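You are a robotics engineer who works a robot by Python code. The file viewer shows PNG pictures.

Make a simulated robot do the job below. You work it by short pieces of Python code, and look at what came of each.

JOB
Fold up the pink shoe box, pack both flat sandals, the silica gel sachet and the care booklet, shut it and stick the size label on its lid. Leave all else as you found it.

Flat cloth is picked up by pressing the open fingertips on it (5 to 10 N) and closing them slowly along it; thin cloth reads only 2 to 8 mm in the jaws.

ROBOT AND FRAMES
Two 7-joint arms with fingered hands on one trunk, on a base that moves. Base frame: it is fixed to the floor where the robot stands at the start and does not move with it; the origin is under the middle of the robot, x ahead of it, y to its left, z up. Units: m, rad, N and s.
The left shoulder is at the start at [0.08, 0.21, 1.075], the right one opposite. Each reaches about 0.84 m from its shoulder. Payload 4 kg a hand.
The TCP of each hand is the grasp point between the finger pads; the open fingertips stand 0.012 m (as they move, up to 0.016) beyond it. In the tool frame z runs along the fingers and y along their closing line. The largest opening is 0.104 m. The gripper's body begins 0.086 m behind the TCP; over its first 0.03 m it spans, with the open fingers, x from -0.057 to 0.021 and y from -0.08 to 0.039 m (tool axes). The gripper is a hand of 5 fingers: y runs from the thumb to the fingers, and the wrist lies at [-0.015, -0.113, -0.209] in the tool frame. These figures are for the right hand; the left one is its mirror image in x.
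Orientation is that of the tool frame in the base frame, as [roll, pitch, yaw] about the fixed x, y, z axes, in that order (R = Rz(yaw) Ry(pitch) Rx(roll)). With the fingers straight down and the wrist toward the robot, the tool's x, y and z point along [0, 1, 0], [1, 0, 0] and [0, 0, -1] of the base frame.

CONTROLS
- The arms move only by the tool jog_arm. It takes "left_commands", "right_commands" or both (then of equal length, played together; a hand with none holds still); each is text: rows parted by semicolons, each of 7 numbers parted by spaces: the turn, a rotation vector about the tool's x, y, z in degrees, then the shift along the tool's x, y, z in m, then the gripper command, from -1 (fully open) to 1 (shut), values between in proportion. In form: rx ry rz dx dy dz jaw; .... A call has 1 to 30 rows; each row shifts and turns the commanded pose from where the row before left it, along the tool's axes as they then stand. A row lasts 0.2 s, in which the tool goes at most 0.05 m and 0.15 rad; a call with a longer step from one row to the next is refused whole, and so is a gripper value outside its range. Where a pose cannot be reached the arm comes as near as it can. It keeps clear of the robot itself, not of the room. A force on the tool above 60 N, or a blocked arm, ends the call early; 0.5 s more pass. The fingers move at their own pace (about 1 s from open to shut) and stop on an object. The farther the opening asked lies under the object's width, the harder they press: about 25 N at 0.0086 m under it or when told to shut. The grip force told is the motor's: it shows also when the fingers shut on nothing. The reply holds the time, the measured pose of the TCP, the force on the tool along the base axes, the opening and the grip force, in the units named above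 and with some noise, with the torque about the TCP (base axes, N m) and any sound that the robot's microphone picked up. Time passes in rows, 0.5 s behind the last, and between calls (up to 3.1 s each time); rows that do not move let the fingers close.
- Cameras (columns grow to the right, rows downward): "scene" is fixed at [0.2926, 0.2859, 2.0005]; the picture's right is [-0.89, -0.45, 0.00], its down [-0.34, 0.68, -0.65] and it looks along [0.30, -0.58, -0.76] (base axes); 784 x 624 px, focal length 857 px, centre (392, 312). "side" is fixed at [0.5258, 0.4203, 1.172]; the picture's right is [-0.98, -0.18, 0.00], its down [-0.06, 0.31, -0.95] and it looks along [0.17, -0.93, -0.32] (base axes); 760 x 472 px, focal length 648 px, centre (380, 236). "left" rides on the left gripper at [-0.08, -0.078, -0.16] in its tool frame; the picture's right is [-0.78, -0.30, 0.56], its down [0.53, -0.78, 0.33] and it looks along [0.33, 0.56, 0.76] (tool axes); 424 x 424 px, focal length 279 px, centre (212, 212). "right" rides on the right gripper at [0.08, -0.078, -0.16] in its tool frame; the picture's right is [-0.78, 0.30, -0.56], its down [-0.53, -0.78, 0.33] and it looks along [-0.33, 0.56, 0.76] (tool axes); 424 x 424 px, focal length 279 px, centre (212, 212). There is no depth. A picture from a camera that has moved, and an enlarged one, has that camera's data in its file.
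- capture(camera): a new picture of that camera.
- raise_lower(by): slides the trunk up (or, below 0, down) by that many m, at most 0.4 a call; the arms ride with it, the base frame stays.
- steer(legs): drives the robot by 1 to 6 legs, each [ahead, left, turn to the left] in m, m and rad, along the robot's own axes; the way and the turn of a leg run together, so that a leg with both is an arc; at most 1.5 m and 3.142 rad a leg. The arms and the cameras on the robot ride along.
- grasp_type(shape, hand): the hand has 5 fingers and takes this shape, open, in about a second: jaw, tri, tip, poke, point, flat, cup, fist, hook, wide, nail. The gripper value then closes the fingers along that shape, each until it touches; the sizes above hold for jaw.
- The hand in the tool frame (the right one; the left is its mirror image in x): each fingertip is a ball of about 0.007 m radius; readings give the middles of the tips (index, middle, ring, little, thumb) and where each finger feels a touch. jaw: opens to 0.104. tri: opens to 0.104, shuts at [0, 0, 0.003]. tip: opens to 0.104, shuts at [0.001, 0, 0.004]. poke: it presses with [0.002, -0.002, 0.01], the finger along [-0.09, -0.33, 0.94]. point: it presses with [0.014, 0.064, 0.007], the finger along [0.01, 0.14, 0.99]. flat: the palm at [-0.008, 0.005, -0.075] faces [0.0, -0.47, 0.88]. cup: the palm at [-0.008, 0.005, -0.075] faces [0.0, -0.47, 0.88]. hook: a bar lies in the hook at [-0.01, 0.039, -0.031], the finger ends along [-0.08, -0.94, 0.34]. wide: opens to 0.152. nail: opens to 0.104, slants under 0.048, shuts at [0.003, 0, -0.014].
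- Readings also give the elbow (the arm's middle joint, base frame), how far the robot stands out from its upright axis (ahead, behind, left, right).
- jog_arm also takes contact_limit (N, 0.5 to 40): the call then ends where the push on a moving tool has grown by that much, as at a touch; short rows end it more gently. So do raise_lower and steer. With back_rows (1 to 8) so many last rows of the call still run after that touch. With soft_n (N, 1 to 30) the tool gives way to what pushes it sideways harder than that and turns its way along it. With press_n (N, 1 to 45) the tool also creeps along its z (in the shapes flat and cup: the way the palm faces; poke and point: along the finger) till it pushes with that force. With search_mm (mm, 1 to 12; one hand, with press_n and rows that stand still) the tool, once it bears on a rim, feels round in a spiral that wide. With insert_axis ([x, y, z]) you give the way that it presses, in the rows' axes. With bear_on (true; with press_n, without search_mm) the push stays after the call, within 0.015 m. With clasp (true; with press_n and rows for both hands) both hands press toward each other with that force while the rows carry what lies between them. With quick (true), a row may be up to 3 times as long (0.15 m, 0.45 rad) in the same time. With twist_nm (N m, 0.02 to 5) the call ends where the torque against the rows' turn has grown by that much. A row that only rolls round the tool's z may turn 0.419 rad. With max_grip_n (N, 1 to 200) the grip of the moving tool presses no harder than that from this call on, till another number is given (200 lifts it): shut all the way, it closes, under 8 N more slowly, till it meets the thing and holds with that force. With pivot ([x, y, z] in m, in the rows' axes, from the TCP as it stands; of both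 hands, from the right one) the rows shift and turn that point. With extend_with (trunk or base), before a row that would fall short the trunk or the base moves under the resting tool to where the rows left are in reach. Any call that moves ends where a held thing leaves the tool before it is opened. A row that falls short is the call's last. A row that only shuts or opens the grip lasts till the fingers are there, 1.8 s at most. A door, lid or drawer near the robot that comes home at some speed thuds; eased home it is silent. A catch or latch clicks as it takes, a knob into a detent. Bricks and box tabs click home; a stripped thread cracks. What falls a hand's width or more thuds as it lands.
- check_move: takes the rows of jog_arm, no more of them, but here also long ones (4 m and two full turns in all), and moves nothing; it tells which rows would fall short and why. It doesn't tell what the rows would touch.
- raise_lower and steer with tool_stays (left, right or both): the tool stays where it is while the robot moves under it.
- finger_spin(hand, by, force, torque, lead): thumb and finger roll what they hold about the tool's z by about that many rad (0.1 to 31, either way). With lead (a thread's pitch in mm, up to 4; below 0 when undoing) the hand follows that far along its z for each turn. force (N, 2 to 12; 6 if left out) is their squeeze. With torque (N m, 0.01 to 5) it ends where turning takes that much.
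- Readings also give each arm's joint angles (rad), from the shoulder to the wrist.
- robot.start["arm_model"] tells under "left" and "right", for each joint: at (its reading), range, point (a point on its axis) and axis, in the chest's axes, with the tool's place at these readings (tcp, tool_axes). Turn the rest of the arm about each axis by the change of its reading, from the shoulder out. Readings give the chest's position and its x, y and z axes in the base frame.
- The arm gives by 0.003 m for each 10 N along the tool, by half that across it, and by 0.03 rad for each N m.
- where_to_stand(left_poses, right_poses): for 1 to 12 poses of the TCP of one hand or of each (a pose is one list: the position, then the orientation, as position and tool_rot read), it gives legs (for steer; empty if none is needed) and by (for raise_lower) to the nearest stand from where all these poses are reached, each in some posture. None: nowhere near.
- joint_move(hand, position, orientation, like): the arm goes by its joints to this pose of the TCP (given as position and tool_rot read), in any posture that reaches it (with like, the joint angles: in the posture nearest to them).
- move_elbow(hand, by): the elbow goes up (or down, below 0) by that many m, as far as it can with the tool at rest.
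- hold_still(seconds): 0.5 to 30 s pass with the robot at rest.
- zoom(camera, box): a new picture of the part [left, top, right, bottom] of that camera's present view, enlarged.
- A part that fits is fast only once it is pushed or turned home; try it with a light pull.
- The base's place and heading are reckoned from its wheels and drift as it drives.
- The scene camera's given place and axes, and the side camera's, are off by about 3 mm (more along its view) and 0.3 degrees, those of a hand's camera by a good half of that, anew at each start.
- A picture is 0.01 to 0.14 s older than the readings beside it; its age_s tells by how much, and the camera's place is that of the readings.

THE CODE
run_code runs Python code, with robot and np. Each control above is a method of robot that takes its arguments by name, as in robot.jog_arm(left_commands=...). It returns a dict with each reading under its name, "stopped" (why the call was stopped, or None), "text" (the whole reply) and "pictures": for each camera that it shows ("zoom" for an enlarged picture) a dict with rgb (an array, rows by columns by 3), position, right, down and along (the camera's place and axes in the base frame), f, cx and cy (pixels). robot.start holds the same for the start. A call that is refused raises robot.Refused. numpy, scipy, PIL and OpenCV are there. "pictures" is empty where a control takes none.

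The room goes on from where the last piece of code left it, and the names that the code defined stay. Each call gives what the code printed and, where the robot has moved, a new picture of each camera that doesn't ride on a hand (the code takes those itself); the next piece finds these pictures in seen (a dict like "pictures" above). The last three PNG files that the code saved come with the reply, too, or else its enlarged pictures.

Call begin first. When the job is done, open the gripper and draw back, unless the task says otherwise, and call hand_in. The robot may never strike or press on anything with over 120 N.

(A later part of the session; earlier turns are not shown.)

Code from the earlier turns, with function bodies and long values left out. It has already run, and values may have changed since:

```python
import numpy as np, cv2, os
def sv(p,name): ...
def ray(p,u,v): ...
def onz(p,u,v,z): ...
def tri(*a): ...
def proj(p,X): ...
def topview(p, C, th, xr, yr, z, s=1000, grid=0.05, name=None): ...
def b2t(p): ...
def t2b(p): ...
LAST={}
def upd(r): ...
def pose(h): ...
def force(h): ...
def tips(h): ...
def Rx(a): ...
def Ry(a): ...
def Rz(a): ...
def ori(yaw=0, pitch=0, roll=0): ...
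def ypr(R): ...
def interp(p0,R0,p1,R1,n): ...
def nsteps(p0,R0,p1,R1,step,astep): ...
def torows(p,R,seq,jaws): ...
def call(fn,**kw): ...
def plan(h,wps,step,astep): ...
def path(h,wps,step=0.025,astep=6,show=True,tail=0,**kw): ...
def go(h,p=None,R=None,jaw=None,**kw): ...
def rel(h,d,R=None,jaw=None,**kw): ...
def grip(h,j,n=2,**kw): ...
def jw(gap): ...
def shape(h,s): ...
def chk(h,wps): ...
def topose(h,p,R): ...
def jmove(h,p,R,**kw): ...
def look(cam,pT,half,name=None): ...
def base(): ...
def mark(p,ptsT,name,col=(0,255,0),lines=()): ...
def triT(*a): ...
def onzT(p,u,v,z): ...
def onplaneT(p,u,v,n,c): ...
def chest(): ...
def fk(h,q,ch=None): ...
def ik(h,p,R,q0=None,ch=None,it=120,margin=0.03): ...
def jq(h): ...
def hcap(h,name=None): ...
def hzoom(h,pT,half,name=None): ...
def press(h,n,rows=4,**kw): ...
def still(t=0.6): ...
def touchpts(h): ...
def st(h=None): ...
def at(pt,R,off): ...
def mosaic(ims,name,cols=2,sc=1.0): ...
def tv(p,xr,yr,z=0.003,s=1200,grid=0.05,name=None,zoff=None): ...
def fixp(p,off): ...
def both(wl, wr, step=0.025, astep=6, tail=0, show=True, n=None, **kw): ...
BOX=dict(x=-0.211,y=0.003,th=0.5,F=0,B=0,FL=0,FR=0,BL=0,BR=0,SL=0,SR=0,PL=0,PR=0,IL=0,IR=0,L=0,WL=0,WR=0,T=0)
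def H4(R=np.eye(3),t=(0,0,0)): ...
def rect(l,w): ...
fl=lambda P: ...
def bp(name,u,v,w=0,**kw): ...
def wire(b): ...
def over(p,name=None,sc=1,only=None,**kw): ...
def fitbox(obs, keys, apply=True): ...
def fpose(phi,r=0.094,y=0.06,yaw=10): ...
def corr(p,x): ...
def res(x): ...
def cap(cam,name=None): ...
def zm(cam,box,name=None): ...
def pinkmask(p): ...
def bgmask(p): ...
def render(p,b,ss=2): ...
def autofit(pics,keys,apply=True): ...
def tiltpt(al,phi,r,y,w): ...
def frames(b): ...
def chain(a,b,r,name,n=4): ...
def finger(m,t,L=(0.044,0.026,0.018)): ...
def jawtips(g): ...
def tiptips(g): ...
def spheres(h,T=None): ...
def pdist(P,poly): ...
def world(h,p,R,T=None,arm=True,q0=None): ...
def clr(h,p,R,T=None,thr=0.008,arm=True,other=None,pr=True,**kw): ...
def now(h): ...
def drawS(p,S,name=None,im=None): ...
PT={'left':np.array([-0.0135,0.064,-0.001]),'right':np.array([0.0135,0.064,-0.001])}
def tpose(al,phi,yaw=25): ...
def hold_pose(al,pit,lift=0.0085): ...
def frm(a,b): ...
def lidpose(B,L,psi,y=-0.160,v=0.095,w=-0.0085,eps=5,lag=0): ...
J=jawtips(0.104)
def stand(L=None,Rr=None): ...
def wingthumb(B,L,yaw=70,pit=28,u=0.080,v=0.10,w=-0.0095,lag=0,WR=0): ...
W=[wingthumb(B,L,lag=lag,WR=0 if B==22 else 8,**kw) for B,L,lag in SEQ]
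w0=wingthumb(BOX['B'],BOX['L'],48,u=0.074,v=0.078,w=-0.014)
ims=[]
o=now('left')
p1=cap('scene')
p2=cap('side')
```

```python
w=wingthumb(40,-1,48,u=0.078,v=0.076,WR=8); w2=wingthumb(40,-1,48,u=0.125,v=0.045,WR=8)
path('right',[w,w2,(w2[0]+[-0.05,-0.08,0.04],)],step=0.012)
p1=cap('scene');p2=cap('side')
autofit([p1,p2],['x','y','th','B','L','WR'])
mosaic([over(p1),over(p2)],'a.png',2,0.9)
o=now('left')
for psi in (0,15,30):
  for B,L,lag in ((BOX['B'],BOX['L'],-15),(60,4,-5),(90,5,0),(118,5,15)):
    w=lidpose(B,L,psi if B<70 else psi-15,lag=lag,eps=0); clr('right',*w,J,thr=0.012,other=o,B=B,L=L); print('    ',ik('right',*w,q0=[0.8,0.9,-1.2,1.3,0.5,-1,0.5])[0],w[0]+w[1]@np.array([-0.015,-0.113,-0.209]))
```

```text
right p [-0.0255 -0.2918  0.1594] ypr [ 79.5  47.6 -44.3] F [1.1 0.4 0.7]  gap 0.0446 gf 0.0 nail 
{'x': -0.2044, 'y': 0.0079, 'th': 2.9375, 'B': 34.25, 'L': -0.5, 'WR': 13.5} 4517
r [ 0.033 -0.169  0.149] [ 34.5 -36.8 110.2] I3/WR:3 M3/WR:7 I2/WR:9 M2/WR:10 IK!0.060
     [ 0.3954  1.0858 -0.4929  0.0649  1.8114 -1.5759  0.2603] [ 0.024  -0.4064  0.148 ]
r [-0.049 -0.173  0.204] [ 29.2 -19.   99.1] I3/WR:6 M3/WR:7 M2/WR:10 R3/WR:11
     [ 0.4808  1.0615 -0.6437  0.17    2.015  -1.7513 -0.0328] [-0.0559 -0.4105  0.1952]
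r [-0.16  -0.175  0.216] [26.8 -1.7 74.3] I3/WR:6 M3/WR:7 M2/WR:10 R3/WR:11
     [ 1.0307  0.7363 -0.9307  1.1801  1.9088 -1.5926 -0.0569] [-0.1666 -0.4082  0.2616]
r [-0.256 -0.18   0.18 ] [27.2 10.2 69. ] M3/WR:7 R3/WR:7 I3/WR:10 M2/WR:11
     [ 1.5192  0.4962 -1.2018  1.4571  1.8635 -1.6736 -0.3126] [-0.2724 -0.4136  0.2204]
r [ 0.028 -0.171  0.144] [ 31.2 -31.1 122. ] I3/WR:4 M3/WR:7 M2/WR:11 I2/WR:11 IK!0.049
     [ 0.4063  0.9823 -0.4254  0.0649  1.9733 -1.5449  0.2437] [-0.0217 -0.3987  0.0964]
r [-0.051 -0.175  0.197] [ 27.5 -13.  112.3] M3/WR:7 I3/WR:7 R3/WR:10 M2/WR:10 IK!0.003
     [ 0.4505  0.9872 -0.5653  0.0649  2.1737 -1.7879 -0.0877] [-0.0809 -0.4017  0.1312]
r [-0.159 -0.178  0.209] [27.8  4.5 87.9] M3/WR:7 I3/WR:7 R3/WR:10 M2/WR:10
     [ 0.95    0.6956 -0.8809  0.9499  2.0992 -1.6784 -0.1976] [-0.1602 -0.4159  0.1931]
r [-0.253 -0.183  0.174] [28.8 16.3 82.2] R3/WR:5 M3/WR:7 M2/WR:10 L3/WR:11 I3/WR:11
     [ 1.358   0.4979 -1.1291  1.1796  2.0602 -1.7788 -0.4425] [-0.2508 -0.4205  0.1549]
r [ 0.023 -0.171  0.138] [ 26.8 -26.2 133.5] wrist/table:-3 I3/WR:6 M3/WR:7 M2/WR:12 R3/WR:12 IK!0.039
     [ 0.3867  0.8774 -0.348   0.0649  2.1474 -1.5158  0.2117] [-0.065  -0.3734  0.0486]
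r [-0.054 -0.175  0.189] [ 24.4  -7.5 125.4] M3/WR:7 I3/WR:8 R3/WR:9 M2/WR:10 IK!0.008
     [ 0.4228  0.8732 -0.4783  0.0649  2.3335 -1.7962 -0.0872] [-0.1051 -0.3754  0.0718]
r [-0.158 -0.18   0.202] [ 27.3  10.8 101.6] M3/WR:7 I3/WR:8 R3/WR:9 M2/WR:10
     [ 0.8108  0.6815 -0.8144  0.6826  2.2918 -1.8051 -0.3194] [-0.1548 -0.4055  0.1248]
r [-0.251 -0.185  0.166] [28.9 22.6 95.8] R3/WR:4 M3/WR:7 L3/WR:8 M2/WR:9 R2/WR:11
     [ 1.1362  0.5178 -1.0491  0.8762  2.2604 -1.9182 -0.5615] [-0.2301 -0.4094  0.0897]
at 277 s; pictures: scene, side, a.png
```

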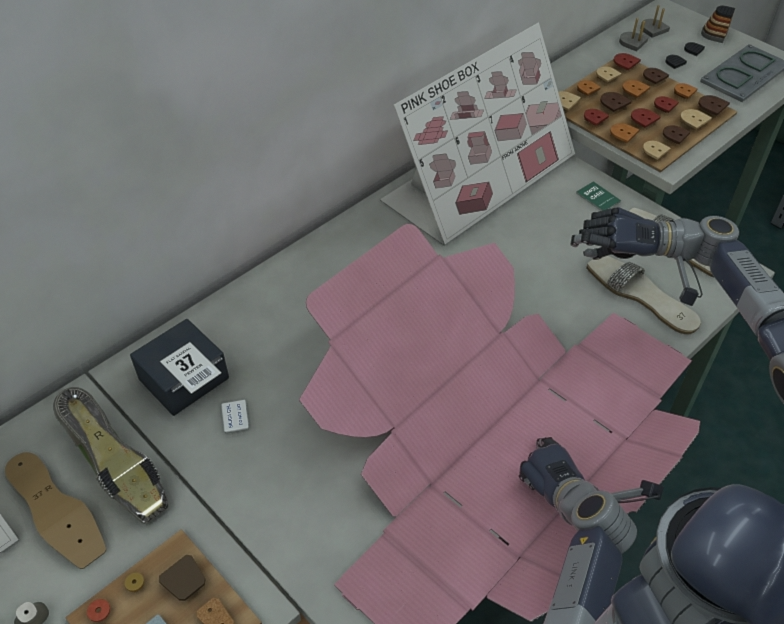

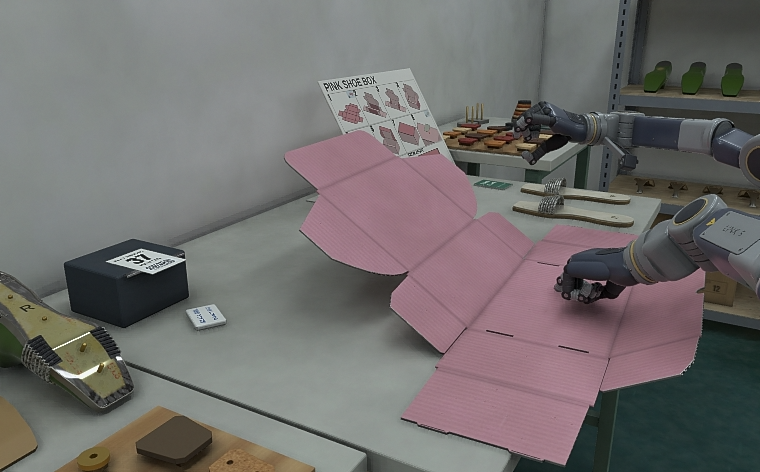

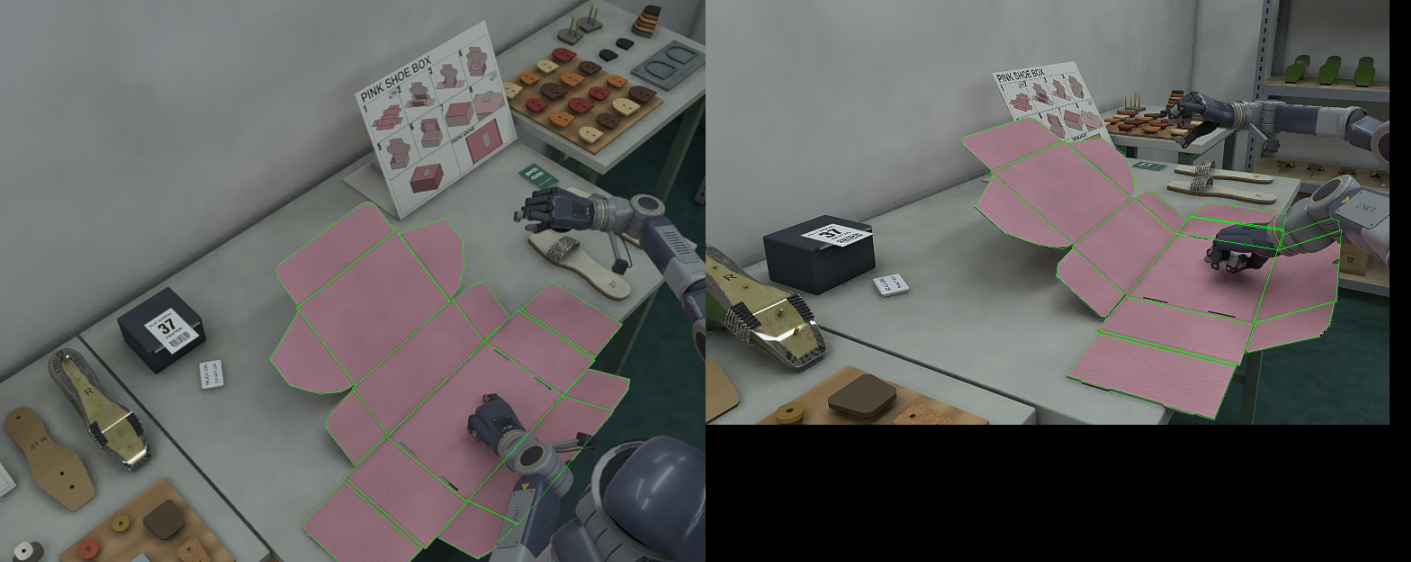

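```python
go('right',[-0.12,-0.33,0.22],ori(40,0,60)); shape('right','jaw'); print(jq('right'))
call('steer',legs=[[0.025,-0.02,0]],tool_stays='left'); call('raise_lower',by=-0.04,tool_stays='left'); st(); print(base())
o=now('left')
SEQ=((34,0,15,-20),(45,2,12,-15),(60,4,8,-8),(75,4,0,-3),(90,5,-10,0),(105,5,-15,8),(118,5,-15,15),(130,5,-15,22))
W=[lidpose(B,L,psi,lag=lag,eps=-4,v=0.075,y=-0.158) for B,L,psi,lag in SEQ]
for w,(B,L,psi,lag) in zip(W,SEQ): clr('right',*w,J,thr=0.02,other=o,B=B,L=L); clr('left',*pose('left'),thr=0.012,B=B,L=L)
w0=lidpose(34,0,15,lag=-20,eps=-4,v=0.075,y=-0.158,w=-0.018); wpre=lidpose(34,0,15,lag=-20,eps=-4,v=0.065,y=-0.26,w=-0.018)
chk('right',[wpre,w0]+W)
```

```text
right p [-0.1195 -0.3308  0.2209] ypr [39.9 -0.  60.3] F [-0.7 -0.5 -0.2]  gap 0.0446 gf 0.1 nail 
[ 0.709  1.304 -0.881  0.126  1.862 -2.014 -0.775]
left p [-0.2455  0.0115 -0.0102] ypr [-25.   15.3  -1.1] F [ 4.  -0.8 23.3]  gap 0.0 gf 0.1 point {'I': array([-0.1964, -0.0271,  0.0022])}
right p [-0.0941 -0.3497  0.1826] ypr [39.9 -0.  60.3] F [ 0.4 -0.4  0. ]  gap 0.0959 gf 0.1 jaw 
(array([-0.5922, -0.0121]), np.float64(0.02357880096803777), 1.189)
r [ 0.007 -0.166  0.131] [ 25.9 -28.4 117.4] I3/WR:2 M3/WR:6 I2/WR:9 M2/WR:10 R3/WR:14 M1/WR:15 I1/WR:16 M3/L:19
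l [-0.246  0.011 -0.01 ] [-25.   15.3  -1.1] I3/base:-4 I3/table:-1 I2/base:12
r [-0.019 -0.167  0.156] [ 24.9 -22.  111.4] I3/WR:3 M3/WR:6 M2/WR:9 I2/WR:9 R3/WR:13 M1/WR:14 I1/WR:15 M3/L:19 R2/WR:20 knuck/WR:20
l [-0.246  0.011 -0.01 ] [-25.   15.3  -1.1] I3/base:-4 I3/table:-1 I2/base:12
r [-0.062 -0.169  0.181] [ 24.2 -14.  103.9] I3/WR:5 M3/WR:6 M2/WR:9 I2/WR:11 R3/WR:11 M1/WR:13 I1/WR:16 R2/WR:18 M3/L:19 knuck/WR:19
l [-0.246  0.011 -0.01 ] [-25.   15.3  -1.1] I3/base:-4 I3/table:-1 I2/base:12
r [-0.108 -0.17   0.194] [23.9 -7.5 92.9] I3/WR:6 M3/WR:6 M2/WR:8 R3/WR:10 I2/WR:11 M1/WR:12 I1/WR:16 R2/WR:17 knuck/WR:17 M3/L:19
l [-0.246  0.011 -0.01 ] [-25.   15.3  -1.1] I3/base:-4 I3/table:-1 I2/base:12
r [-0.16  -0.17   0.193] [23.4  1.2 78.9] I3/WR:6 M3/WR:6 M2/WR:8 R3/WR:10 I2/WR:11 M1/WR:12 knuck/WR:16 I1/WR:16 R2/WR:16 I3/L:17
l [-0.246  0.011 -0.01 ] [-25.   15.3  -1.1] I3/base:-4 I3/table:-1 I2/base:12
r [-0.208 -0.171  0.183] [23.1  6.  71.8] M3/WR:6 I3/WR:8 R3/WR:8 M2/WR:9 M1/WR:13 I2/WR:14 R2/WR:15 L3/WR:16 I3/L:17 knuck/WR:18
l [-0.246  0.011 -0.01 ] [-25.   15.3  -1.1] I3/base:-4 I3/table:-1 I2/base:12
r [-0.247 -0.173  0.162] [23.4 11.6 69.7] M3/WR:6 R3/WR:6 M2/WR:9 I3/WR:10 L3/WR:13 R2/WR:14 M1/WR:15 I2/WR:16 I3/L:18 knuck/WR:19
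l [-0.246  0.011 -0.01 ] [-25.   15.3  -1.1] I3/base:-4 I3/table:-1 I2/base:12
r [-0.278 -0.175  0.136] [23.9 16.3 67.9] R3/WR:4 M3/WR:6 L3/WR:10 M2/WR:10 I3/WR:12 R2/WR:12 M1/WR:16 L2/WR:17 I2/WR:19 I3/L:19
l [-0.246  0.011 -0.01 ] [-25.   15.3  -1.1] I3/base:-4 I3/table:-1 I2/base:12
right hand would fall short: row 1, 2, 3, 4, 5, 6, 7, 8, 9 (row 1: joint 4, 6 at its end (1 is at the shoulder); short by 0.009 m and 0.07 rad; another posture of the arm reaches the last pose; with extend_with the robot looks for a place from which the rows are in reach)
right fingertips at the last pose, as now bent (base frame): [[0.343, -0.612, 0.934], [0.352, -0.618, 0.92], [0.357, -0.627, 0.906], [0.356, -0.65, 0.898], [0.235, -0.625, 0.898]]
at 287 s; pictures: scene, side
```

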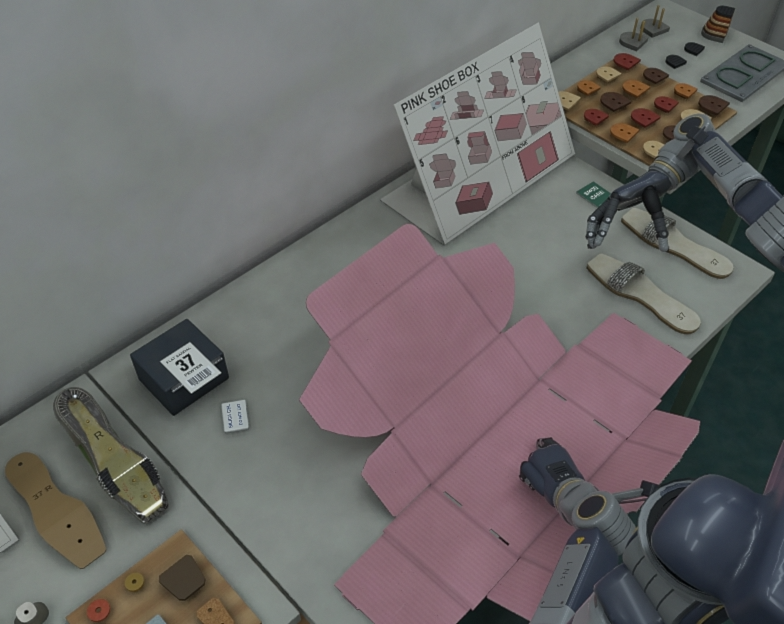

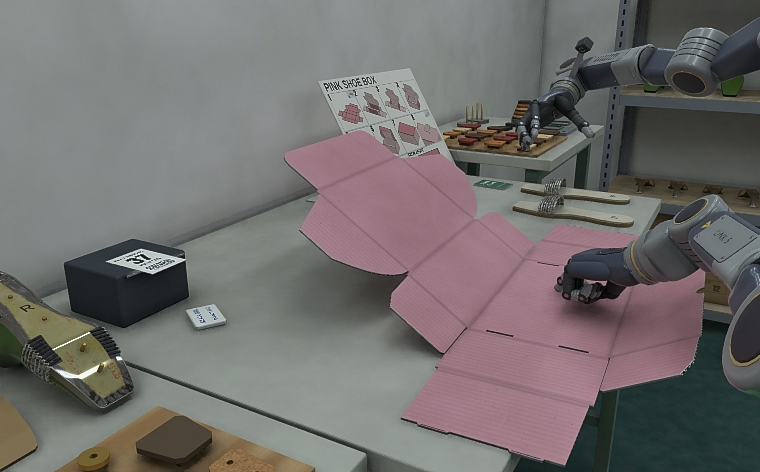

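```python
SEQ=((34,0,18,-20,-15),(45,2,14,-15,-12),(60,4,8,-8,-10),(75,4,0,-3,-8),(90,5,-10,0,-8),(105,5,-15,8,-8),(118,5,-15,15,-8),(130,5,-15,22,-8))
W=[lidpose(B,L,psi,lag=lag,eps=e,v=0.075,y=-0.156,w=-0.003) for B,L,psi,lag,e in SEQ]
w0=lidpose(34,0,18,lag=-20,eps=-15,v=0.075,y=-0.156,w=-0.011)
wpre=(w0[0]-w0[1]@np.array([0,0.42,0.91])*0.095,w0[1])
for w in (wpre,w0): clr('right',*w,J,thr=0.02,other=o)
for w,(B,L,*_) in zip(W,SEQ): clr('right',*w,J,thr=0.012,other=o,B=B,L=L)
w1=(np.array([-0.13,-0.29,0.17]),ori(22,-8,90))
chk('right',[w1,wpre,w0]+W)
```

```text
r [-0.026 -0.243  0.124] [ 14.  -32.5 114.2] 
r [ 0.006 -0.154  0.132] [ 14.  -32.5 114.2] I3/WR:4 I2/WR:8 M3/WR:8 M2/WR:9 I1/WR:9 M1/WR:10 knuck/WR:14 knuck/BR:14 R3/WR:15 L1/BR:17
r [ 0.002 -0.154  0.139] [ 14.  -32.5 114.2] I3/WR:-3 M3/WR:0 I2/WR:0 M2/WR:1 I1/WR:2 M1/WR:2 R3/WR:7 knuck/WR:10
r [-0.026 -0.158  0.162] [ 16.5 -24.2 110. ] I3/WR:-2 M3/WR:0 M2/WR:1 I2/WR:1 M1/WR:2 I1/WR:3 R3/WR:6 knuck/WR:8 R2/WR:11
r [-0.069 -0.162  0.185] [ 18.1 -15.4 102.4] I3/WR:-1 M3/WR:0 M2/WR:1 M1/WR:2 I2/WR:3 I1/WR:4 R3/WR:5 knuck/WR:7 R2/WR:10 R1/WR:11
r [-0.116 -0.165  0.196] [19.9 -7.7 92.3] I3/WR:-0 M3/WR:0 M2/WR:1 M1/WR:3 R3/WR:4 I2/WR:4 I1/WR:6 knuck/WR:8 R2/WR:9 R1/WR:10
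r [-0.167 -0.165  0.192] [19.5  1.9 79. ] I3/WR:0 M3/WR:0 M2/WR:1 M1/WR:3 R3/WR:4 I2/WR:4 knuck/WR:5 I1/WR:6 R1/WR:9 R2/WR:9
r [-0.215 -0.166  0.18 ] [19.3  7.2 72.3] M3/WR:0 M2/WR:2 I3/WR:2 R3/WR:2 M1/WR:4 I2/WR:7 knuck/WR:7 R2/WR:8 L3/WR:8 R1/WR:9
r [-0.253 -0.168  0.158] [19.6 13.  70.5] R3/WR:0 M3/WR:0 M2/WR:2 I3/WR:4 L3/WR:5 M1/WR:6 R2/WR:7 knuck/WR:9 I2/WR:9 L1/WR:10
r [-0.283 -0.17   0.131] [20.  17.8 69. ] R3/WR:-2 M3/WR:0 L3/WR:2 M2/WR:3 R2/WR:5 I3/WR:6 M1/WR:7 L2/WR:9 L1/WR:9 knuck/WR:10
every row is in reach
right fingertips at the last pose, as now bent (base frame): [[0.34, -0.609, 0.93], [0.348, -0.615, 0.916], [0.354, -0.625, 0.902], [0.352, -0.647, 0.894], [0.233, -0.615, 0.891]]
at 289 s; pictures: scene, side
```

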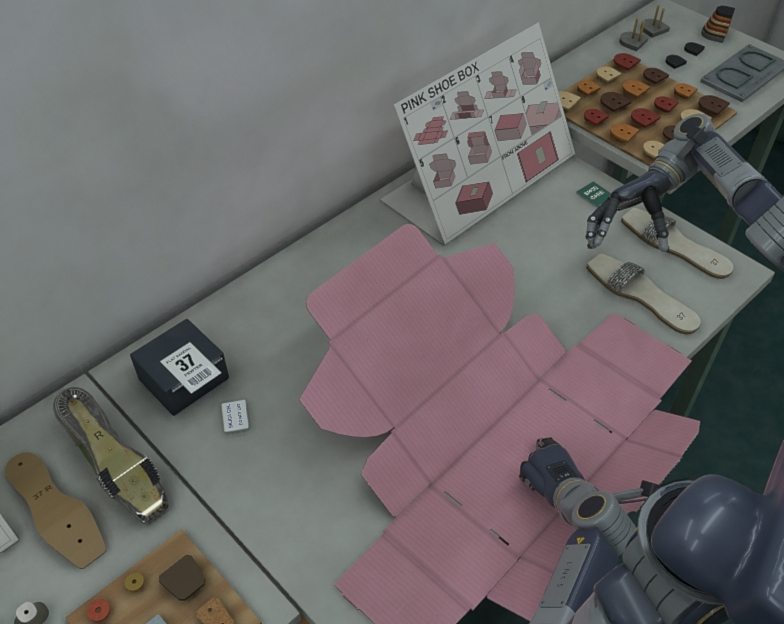

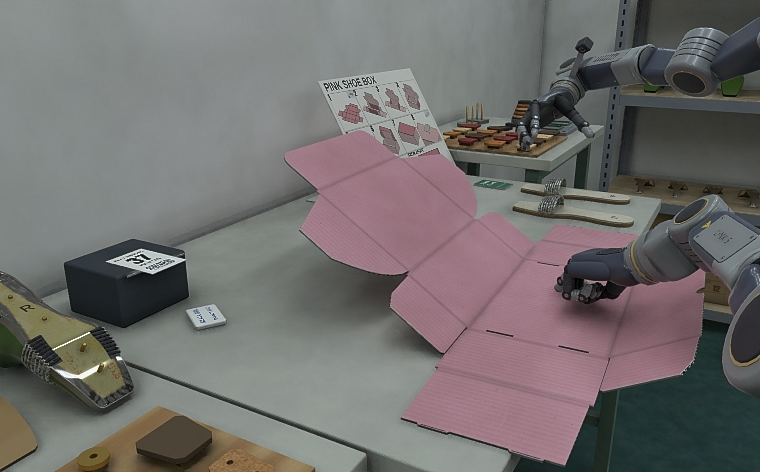

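```python
path('right',[w1,wpre]); path('right',[w0],step=0.01,tail=2)
ims=[]
for ww in (W[0:3],W[3:5],W[5:6],W[6:7]):
    r=path('right',ww,step=0.008,astep=3,tail=4)
    ims.append(look('side',[-0.12,0.0,0.15],0.22))
    if r['stopped'] or np.linalg.norm(LAST['_last']['right_mean force'])>4: break
st('left'); mosaic(ims,'a.png',2,0.8)
BOX.update(B=115,L=5)
p1=cap('scene');p2=cap('side')
autofit([p1,p2],['x','y','th','B','L','WR'])
mosaic([over(p1),over(p2)],'b.png',2,0.9)
```

```text
right p [-0.0269 -0.2417  0.1221] ypr [ 13.7 -32.6 114. ] F [-0.3 -0.7  0.7]  gap 0.0957 gf 0.1 jaw 
right p [ 0.0068 -0.1564  0.1317] ypr [ 13.9 -32.1 114.4] F [ 0.  -0.1  0.2] m gap 0.0957 gf 0.0 jaw 
right p [-0.0686 -0.1628  0.1848] ypr [ 18.2 -15.4 102.5] F [ 0.6  0.2 -1.1] m gap 0.0967 gf 0.1 jaw {'I': array([-0.0223, -0.1583,  0.1779])}
right p [-0.1662 -0.1646  0.1933] ypr [19.6  1.8 79. ] F [ 1.3 -0.6 -1. ] m gap 0.0937 gf 0.0 jaw {'M': array([-0.1167, -0.1424,  0.1824])}
right p [-0.217  -0.1664  0.1795] ypr [19.1  7.3 72.4] F [ 1.  -0.4  0.2] m gap 0.0971 gf 0.0 jaw {'M': array([-0.1662, -0.1448,  0.1725])}
right p [-0.2515 -0.1673  0.1568] ypr [19.3 13.2 70.4] F [ 1.  -0.6  0.2] m gap 0.0937 gf 0.1 jaw {'M': array([-0.2001, -0.1462,  0.1559])}
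left p [-0.2443  0.0111 -0.0094] ypr [-25.1  15.4  -1. ] F [ 3.6 -1.9 22.2] m gap 0.0959 gf 0.0 point {'I': array([-0.1951, -0.0265,  0.003 ])}
{'x': -0.2044, 'y': 0.0079, 'th': 2.9375, 'B': 123.0, 'L': -3.0, 'WR': 12.5} 5456
at 316 s; pictures: scene, side, a.png, b.png
```

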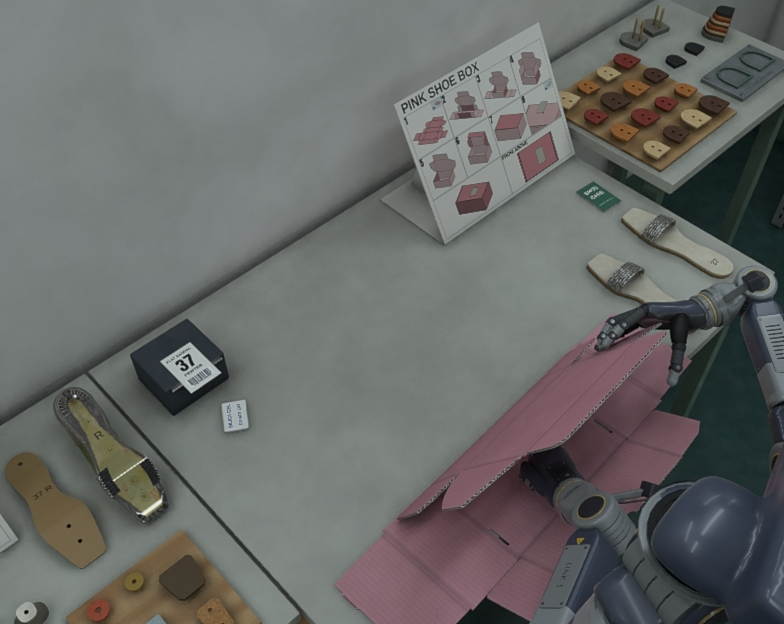

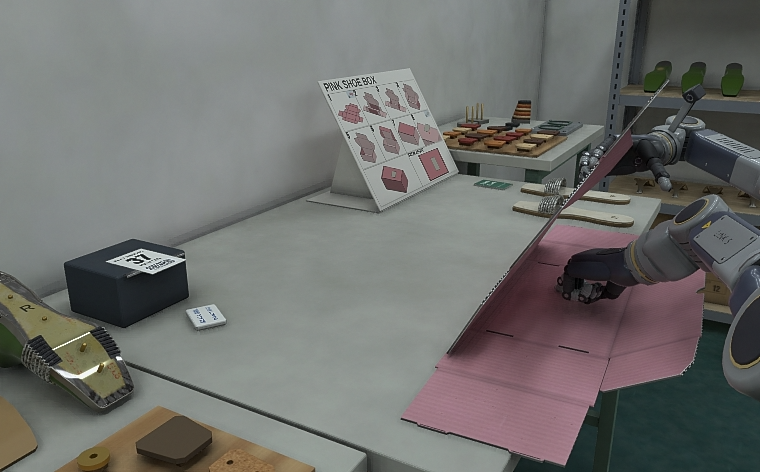

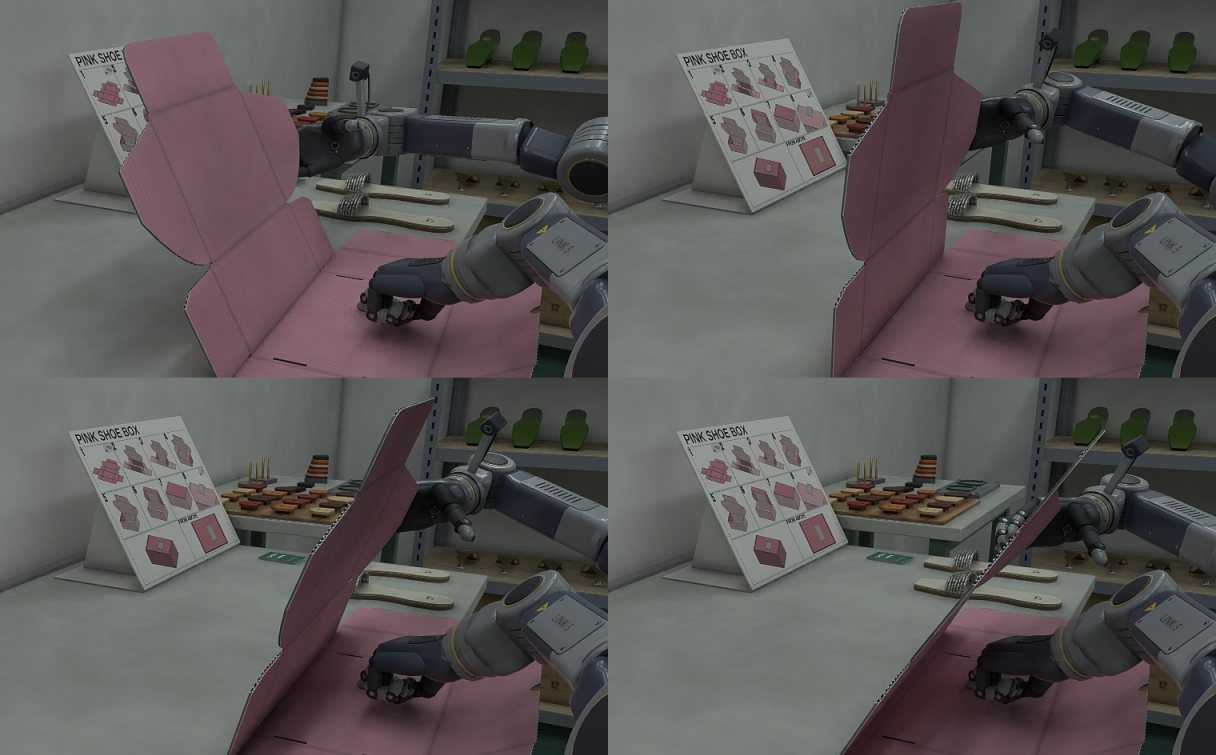

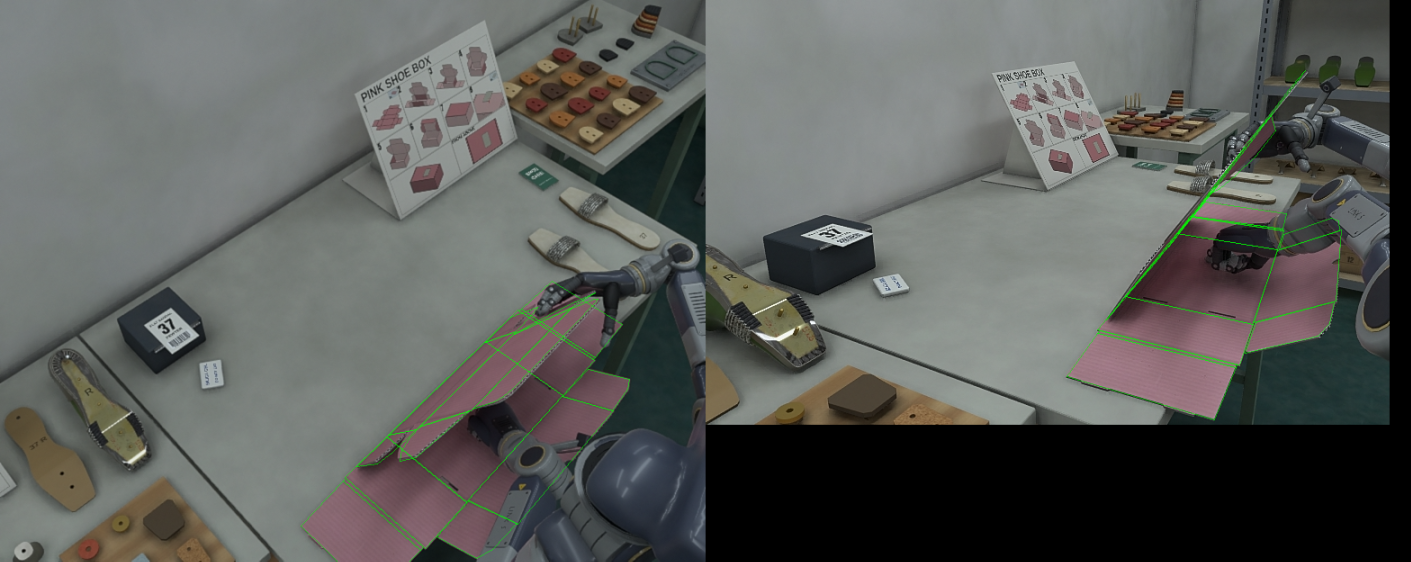

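```python
for k in (5,4,3,2):
    path('right',[W[k]],step=0.012,astep=4,tail=4)
    if not touchpts('right'): break
BOX.update(B=75,L=1)
p1=cap('scene');p2=cap('side')
autofit([p1,p2],['B','L','WR']);autofit([p1,p2],['x','y','th','B','L','WR'])
mosaic([over(p1),over(p2)],'b.png',2,0.9)
```

```text
right p [-0.2156 -0.1672  0.1804] ypr [19.7  7.  72. ] F [0.9 0.  0.4] m gap 0.0937 gf 0.1 jaw {'M': array([-0.1659, -0.1456,  0.1746])}
right p [-0.167  -0.1634  0.1923] ypr [19.6  2.1 79.3] F [ 0.1 -0.   0.2] m gap 0.0935 gf 0.0 jaw 
{'B': 91.0, 'L': 4.0, 'WR': 13.5} 5625
{'x': -0.2051, 'y': 0.0074, 'th': 2.9375, 'B': 91.0, 'L': 4.0, 'WR': 12.5} 5450
at 324 s; pictures: scene, side, b.png
```

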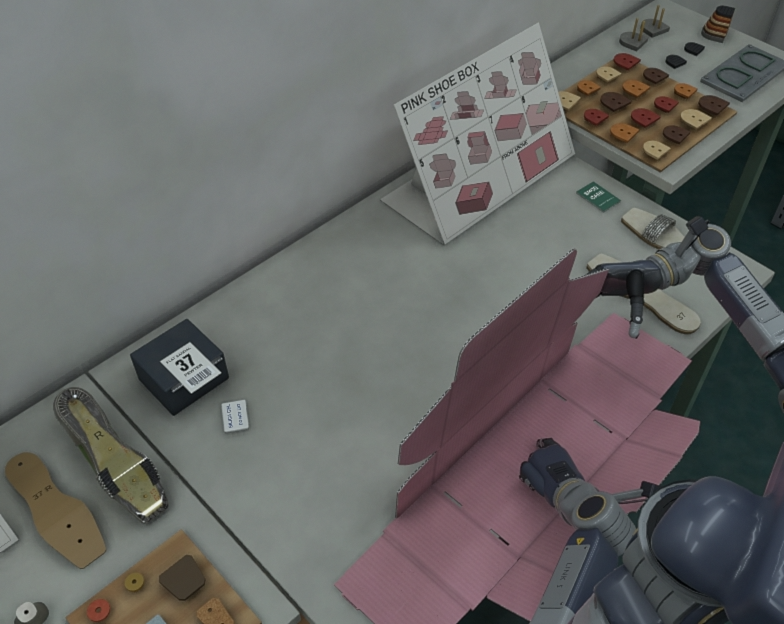

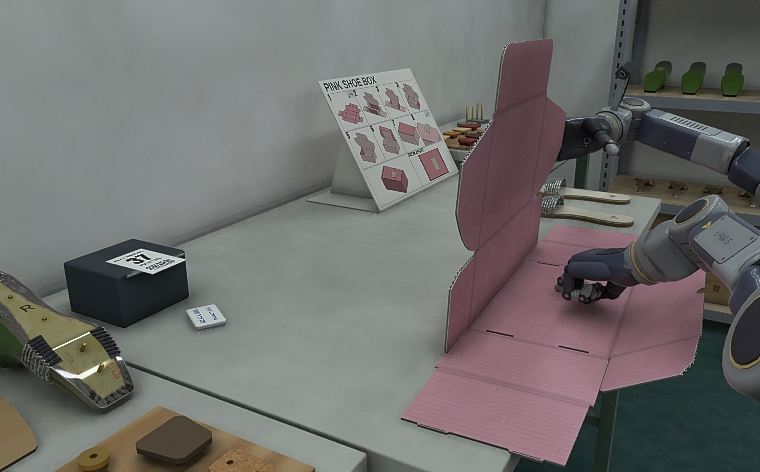

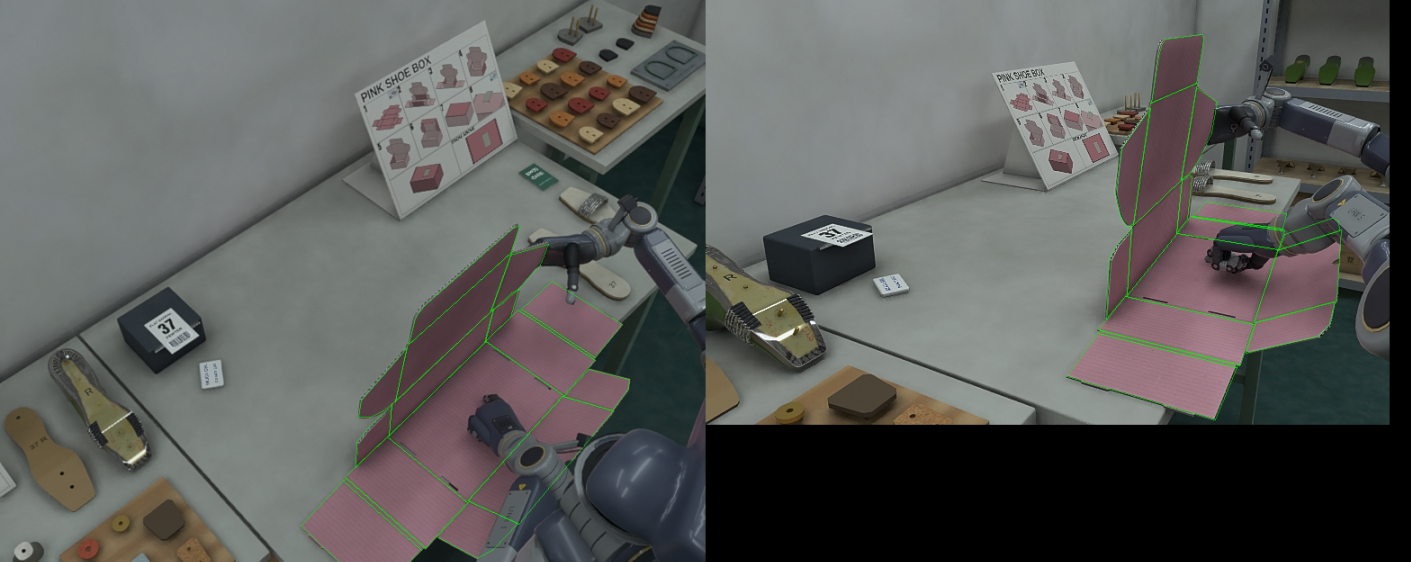

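```python
path('right',[W[3]],step=0.012,astep=4,tail=4)
p1=cap('scene');p2=cap('side')
autofit([p1,p2],['B','L','WR'])
still(4)
p1=cap('scene');p2=cap('side')
autofit([p1,p2],['B','L','WR'])
mosaic([over(look('side',[-0.12,0.15,0.12],0.13)),over(look('scene',[-0.15,0.0,0.15],0.2))],'b.png',2,1)
```

```text
right p [-0.1153 -0.1647  0.1949] ypr [19.7 -7.7 92.2] F [ 0.4 -0.1 -0.1] m gap 0.0935 gf 0.0 jaw 
{'B': 91.0, 'L': 4.0, 'WR': 12.5} 5339
left p [-0.2443  0.0117 -0.0095] ypr [-25.   15.4  -1.1] F [ 3.2 -1.1 22.4] m gap 0.0 gf 0.0 point {'I': array([-0.1949, -0.0271,  0.0032])}
right p [-0.1155 -0.1646  0.1949] ypr [19.7 -7.7 92.2] F [ 0.2 -0.1  0. ] m gap 0.0935 gf 0.0 jaw 
{'B': 91.0, 'L': 4.0, 'WR': 12.5} 5407
at 336 s; pictures: scene, side, b.png
```

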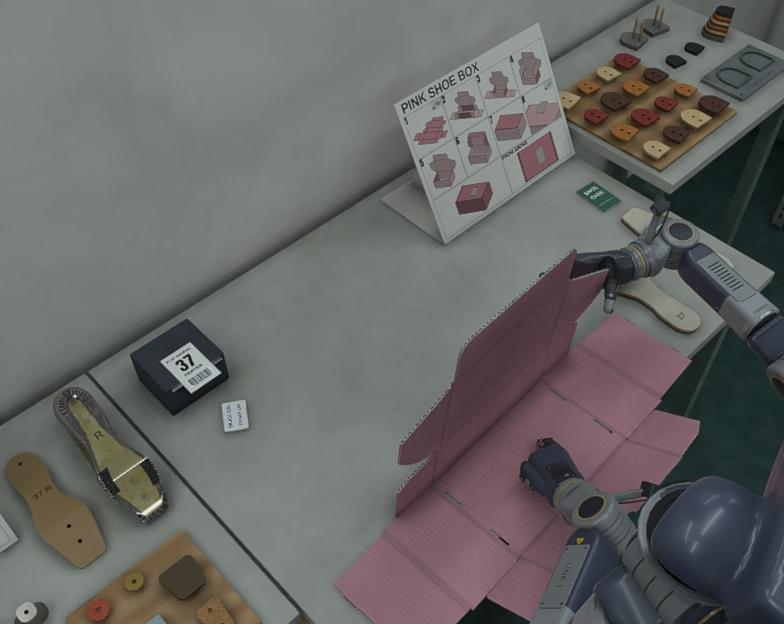

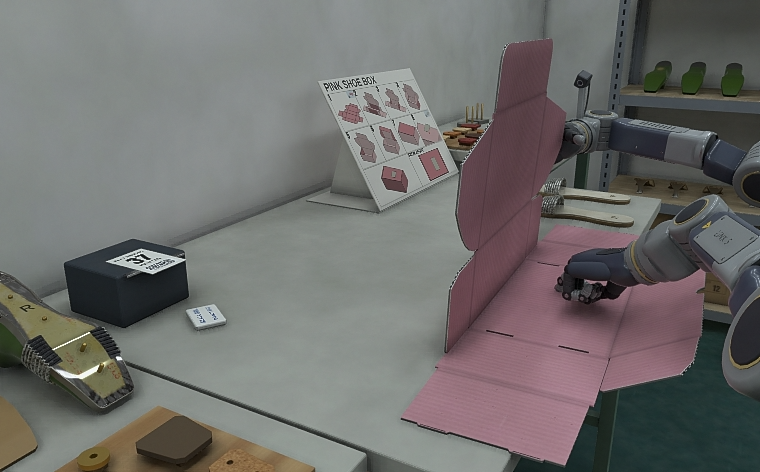

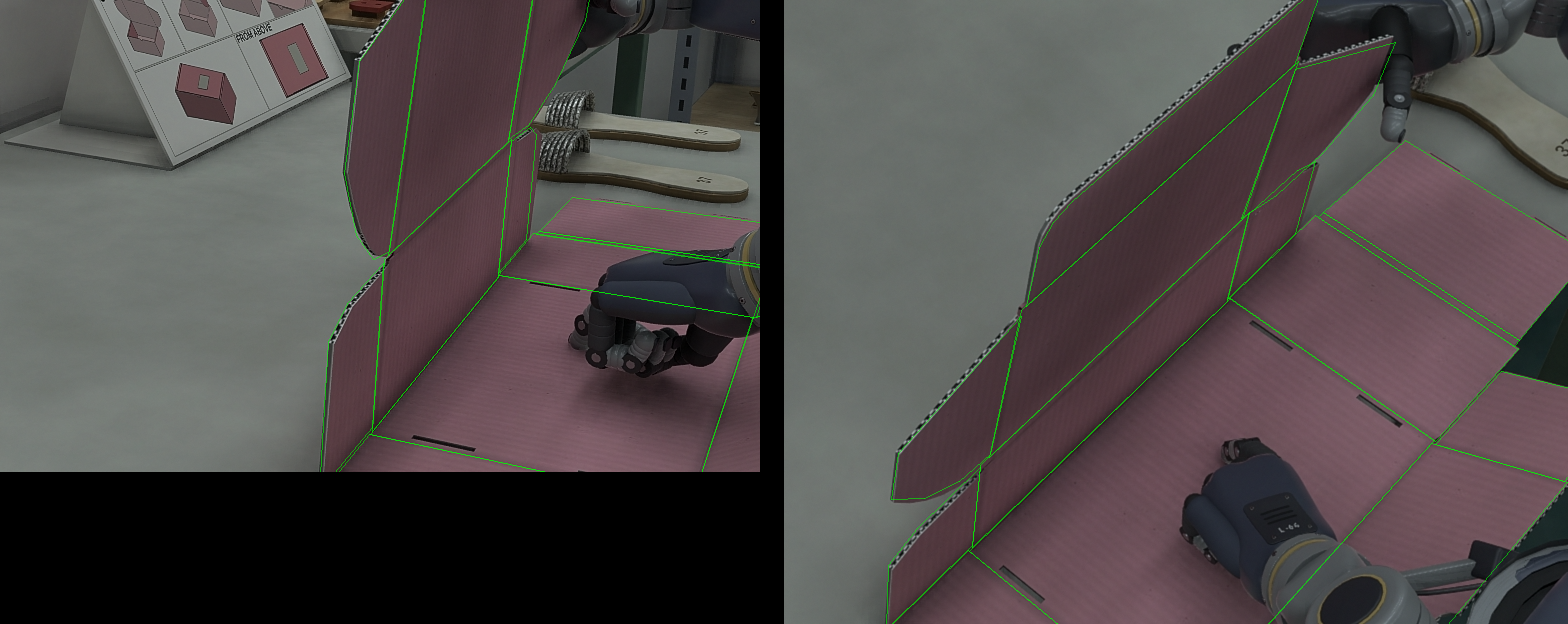

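```python
p,R=pose('right'); path('right',[(p+[-0.025,-0.10,0.0],),(p+[-0.09,-0.15,0.01],),([-0.25,-0.31,0.2],ori(15,30))]); shape('right','point'); print(jq('right'))
def wpoke(B,L,WR,w=0.0085,u=0.082,v=0.10):
    R=ori(10,40); return (at(bp('WR',u,v,w,B=B,L=L,WR=WR),R,PT['right']),R)
Wp=[wpoke(91,4,12.5,0.03),wpoke(91,4,12.5),wpoke(82,2,5),wpoke(74,0,-3),wpoke(68,-1,-9)]
o=now('left')
clr('right',*Wp[0],'point',thr=0.02,other=o)
chk('right',Wp)
path('right',Wp[:1]); path('right',Wp[1:3],step=0.008,tail=3)
for w in Wp[3:]:
    path('right',[w],step=0.008,tail=3)
    BOX['B']-=8
    p1=cap('scene');p2=cap('side'); autofit([p1,p2],['B','L','WR'])
mosaic([over(p1),over(p2)],'b.png',2,0.9)
```

```text
right p [-0.2483 -0.3109  0.2005] ypr [15.  29.9 -0.3] F [-0.2 -0.5  0. ]  gap 0.0935 gf 0.0 jaw 
[ 1.665 -0.014 -0.538  2.327  1.143 -1.717 -0.829]
r [-0.209 -0.217  0.161] [10. 40.  0.] 
every row is in reach
right fingertips at the last pose, as now bent (base frame): [[0.524, -0.726, 0.966], [0.432, -0.734, 0.965], [0.426, -0.749, 0.964], [0.42, -0.762, 0.968], [0.485, -0.715, 0.97]]
right p [-0.2101 -0.2167  0.161 ] ypr [ 9.9 39.7  0.1] F [ 0.5 -0.  -0.1]  gap 0.0 gf 0.0 point 
right p [-0.1404 -0.2213  0.1673] ypr [ 9.9 40.4  0.2] F [-0.4 -0.   0.3] m gap 0.0 gf 0.1 point 
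right p [-0.099  -0.22    0.1593] ypr [10.3 39.9 -0.3] F [-0.5 -0.2 -0.2] m gap 0.0 gf 0.1 point 
{'B': 71.0, 'L': -0.5, 'WR': 7.25} 4374
right p [-0.0691 -0.2184  0.1462] ypr [10.3 40.  -0.1] F [-0.1 -0.1  0. ] m gap 0.0961 gf 0.0 point {'I': array([-0.0168, -0.1983,  0.1846])}
{'B': 63.0, 'L': -1.75, 'WR': 5.0} 3973
at 356 s; pictures: scene, side, b.png
```

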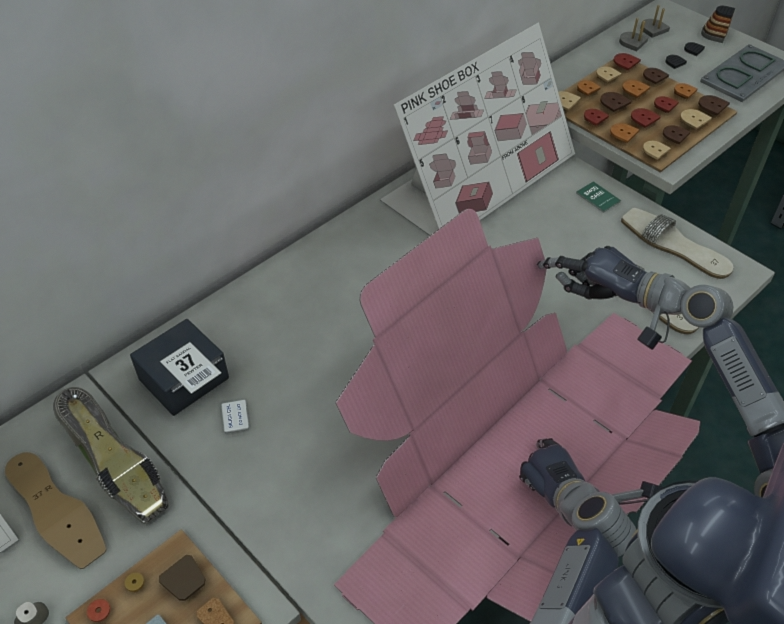

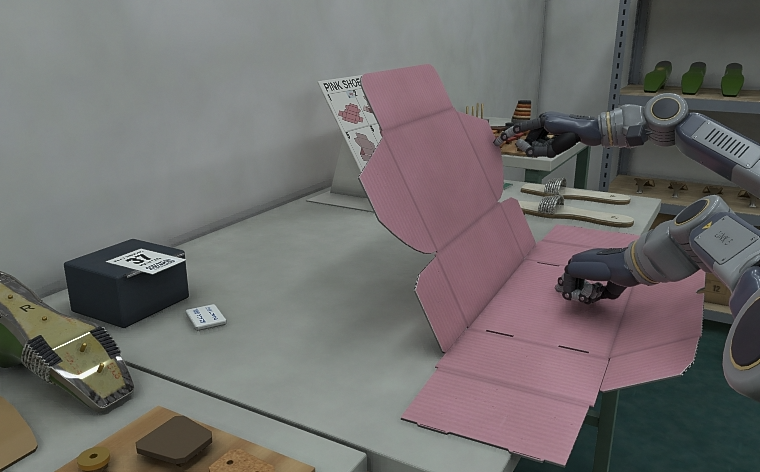

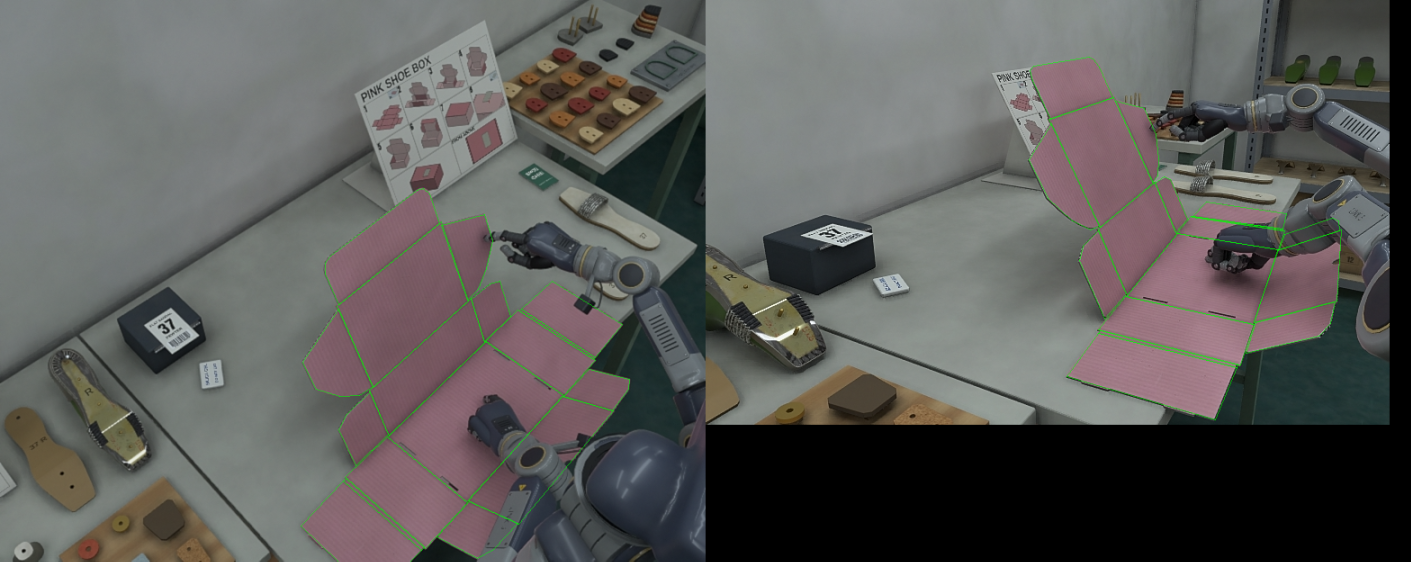

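```python
path('right',[Wp[3],Wp[2],Wp[1],Wp[0]],step=0.01,tail=3)
BOX.update(B=85,L=2,WR=11)
p1=cap('scene');p2=cap('side'); autofit([p1,p2],['B','L','WR'])
mosaic([over(p1),over(p2)],'b.png',2,0.9)
```

```text
right p [-0.2085 -0.2169  0.1614] ypr [ 9.8 40.   0.1] F [0.  0.  0.2] m gap 0.0001 gf 0.0 point 
{'B': 69.0, 'L': -3.75, 'WR': 6.0} 4131
at 360 s; pictures: scene, side, b.png
```

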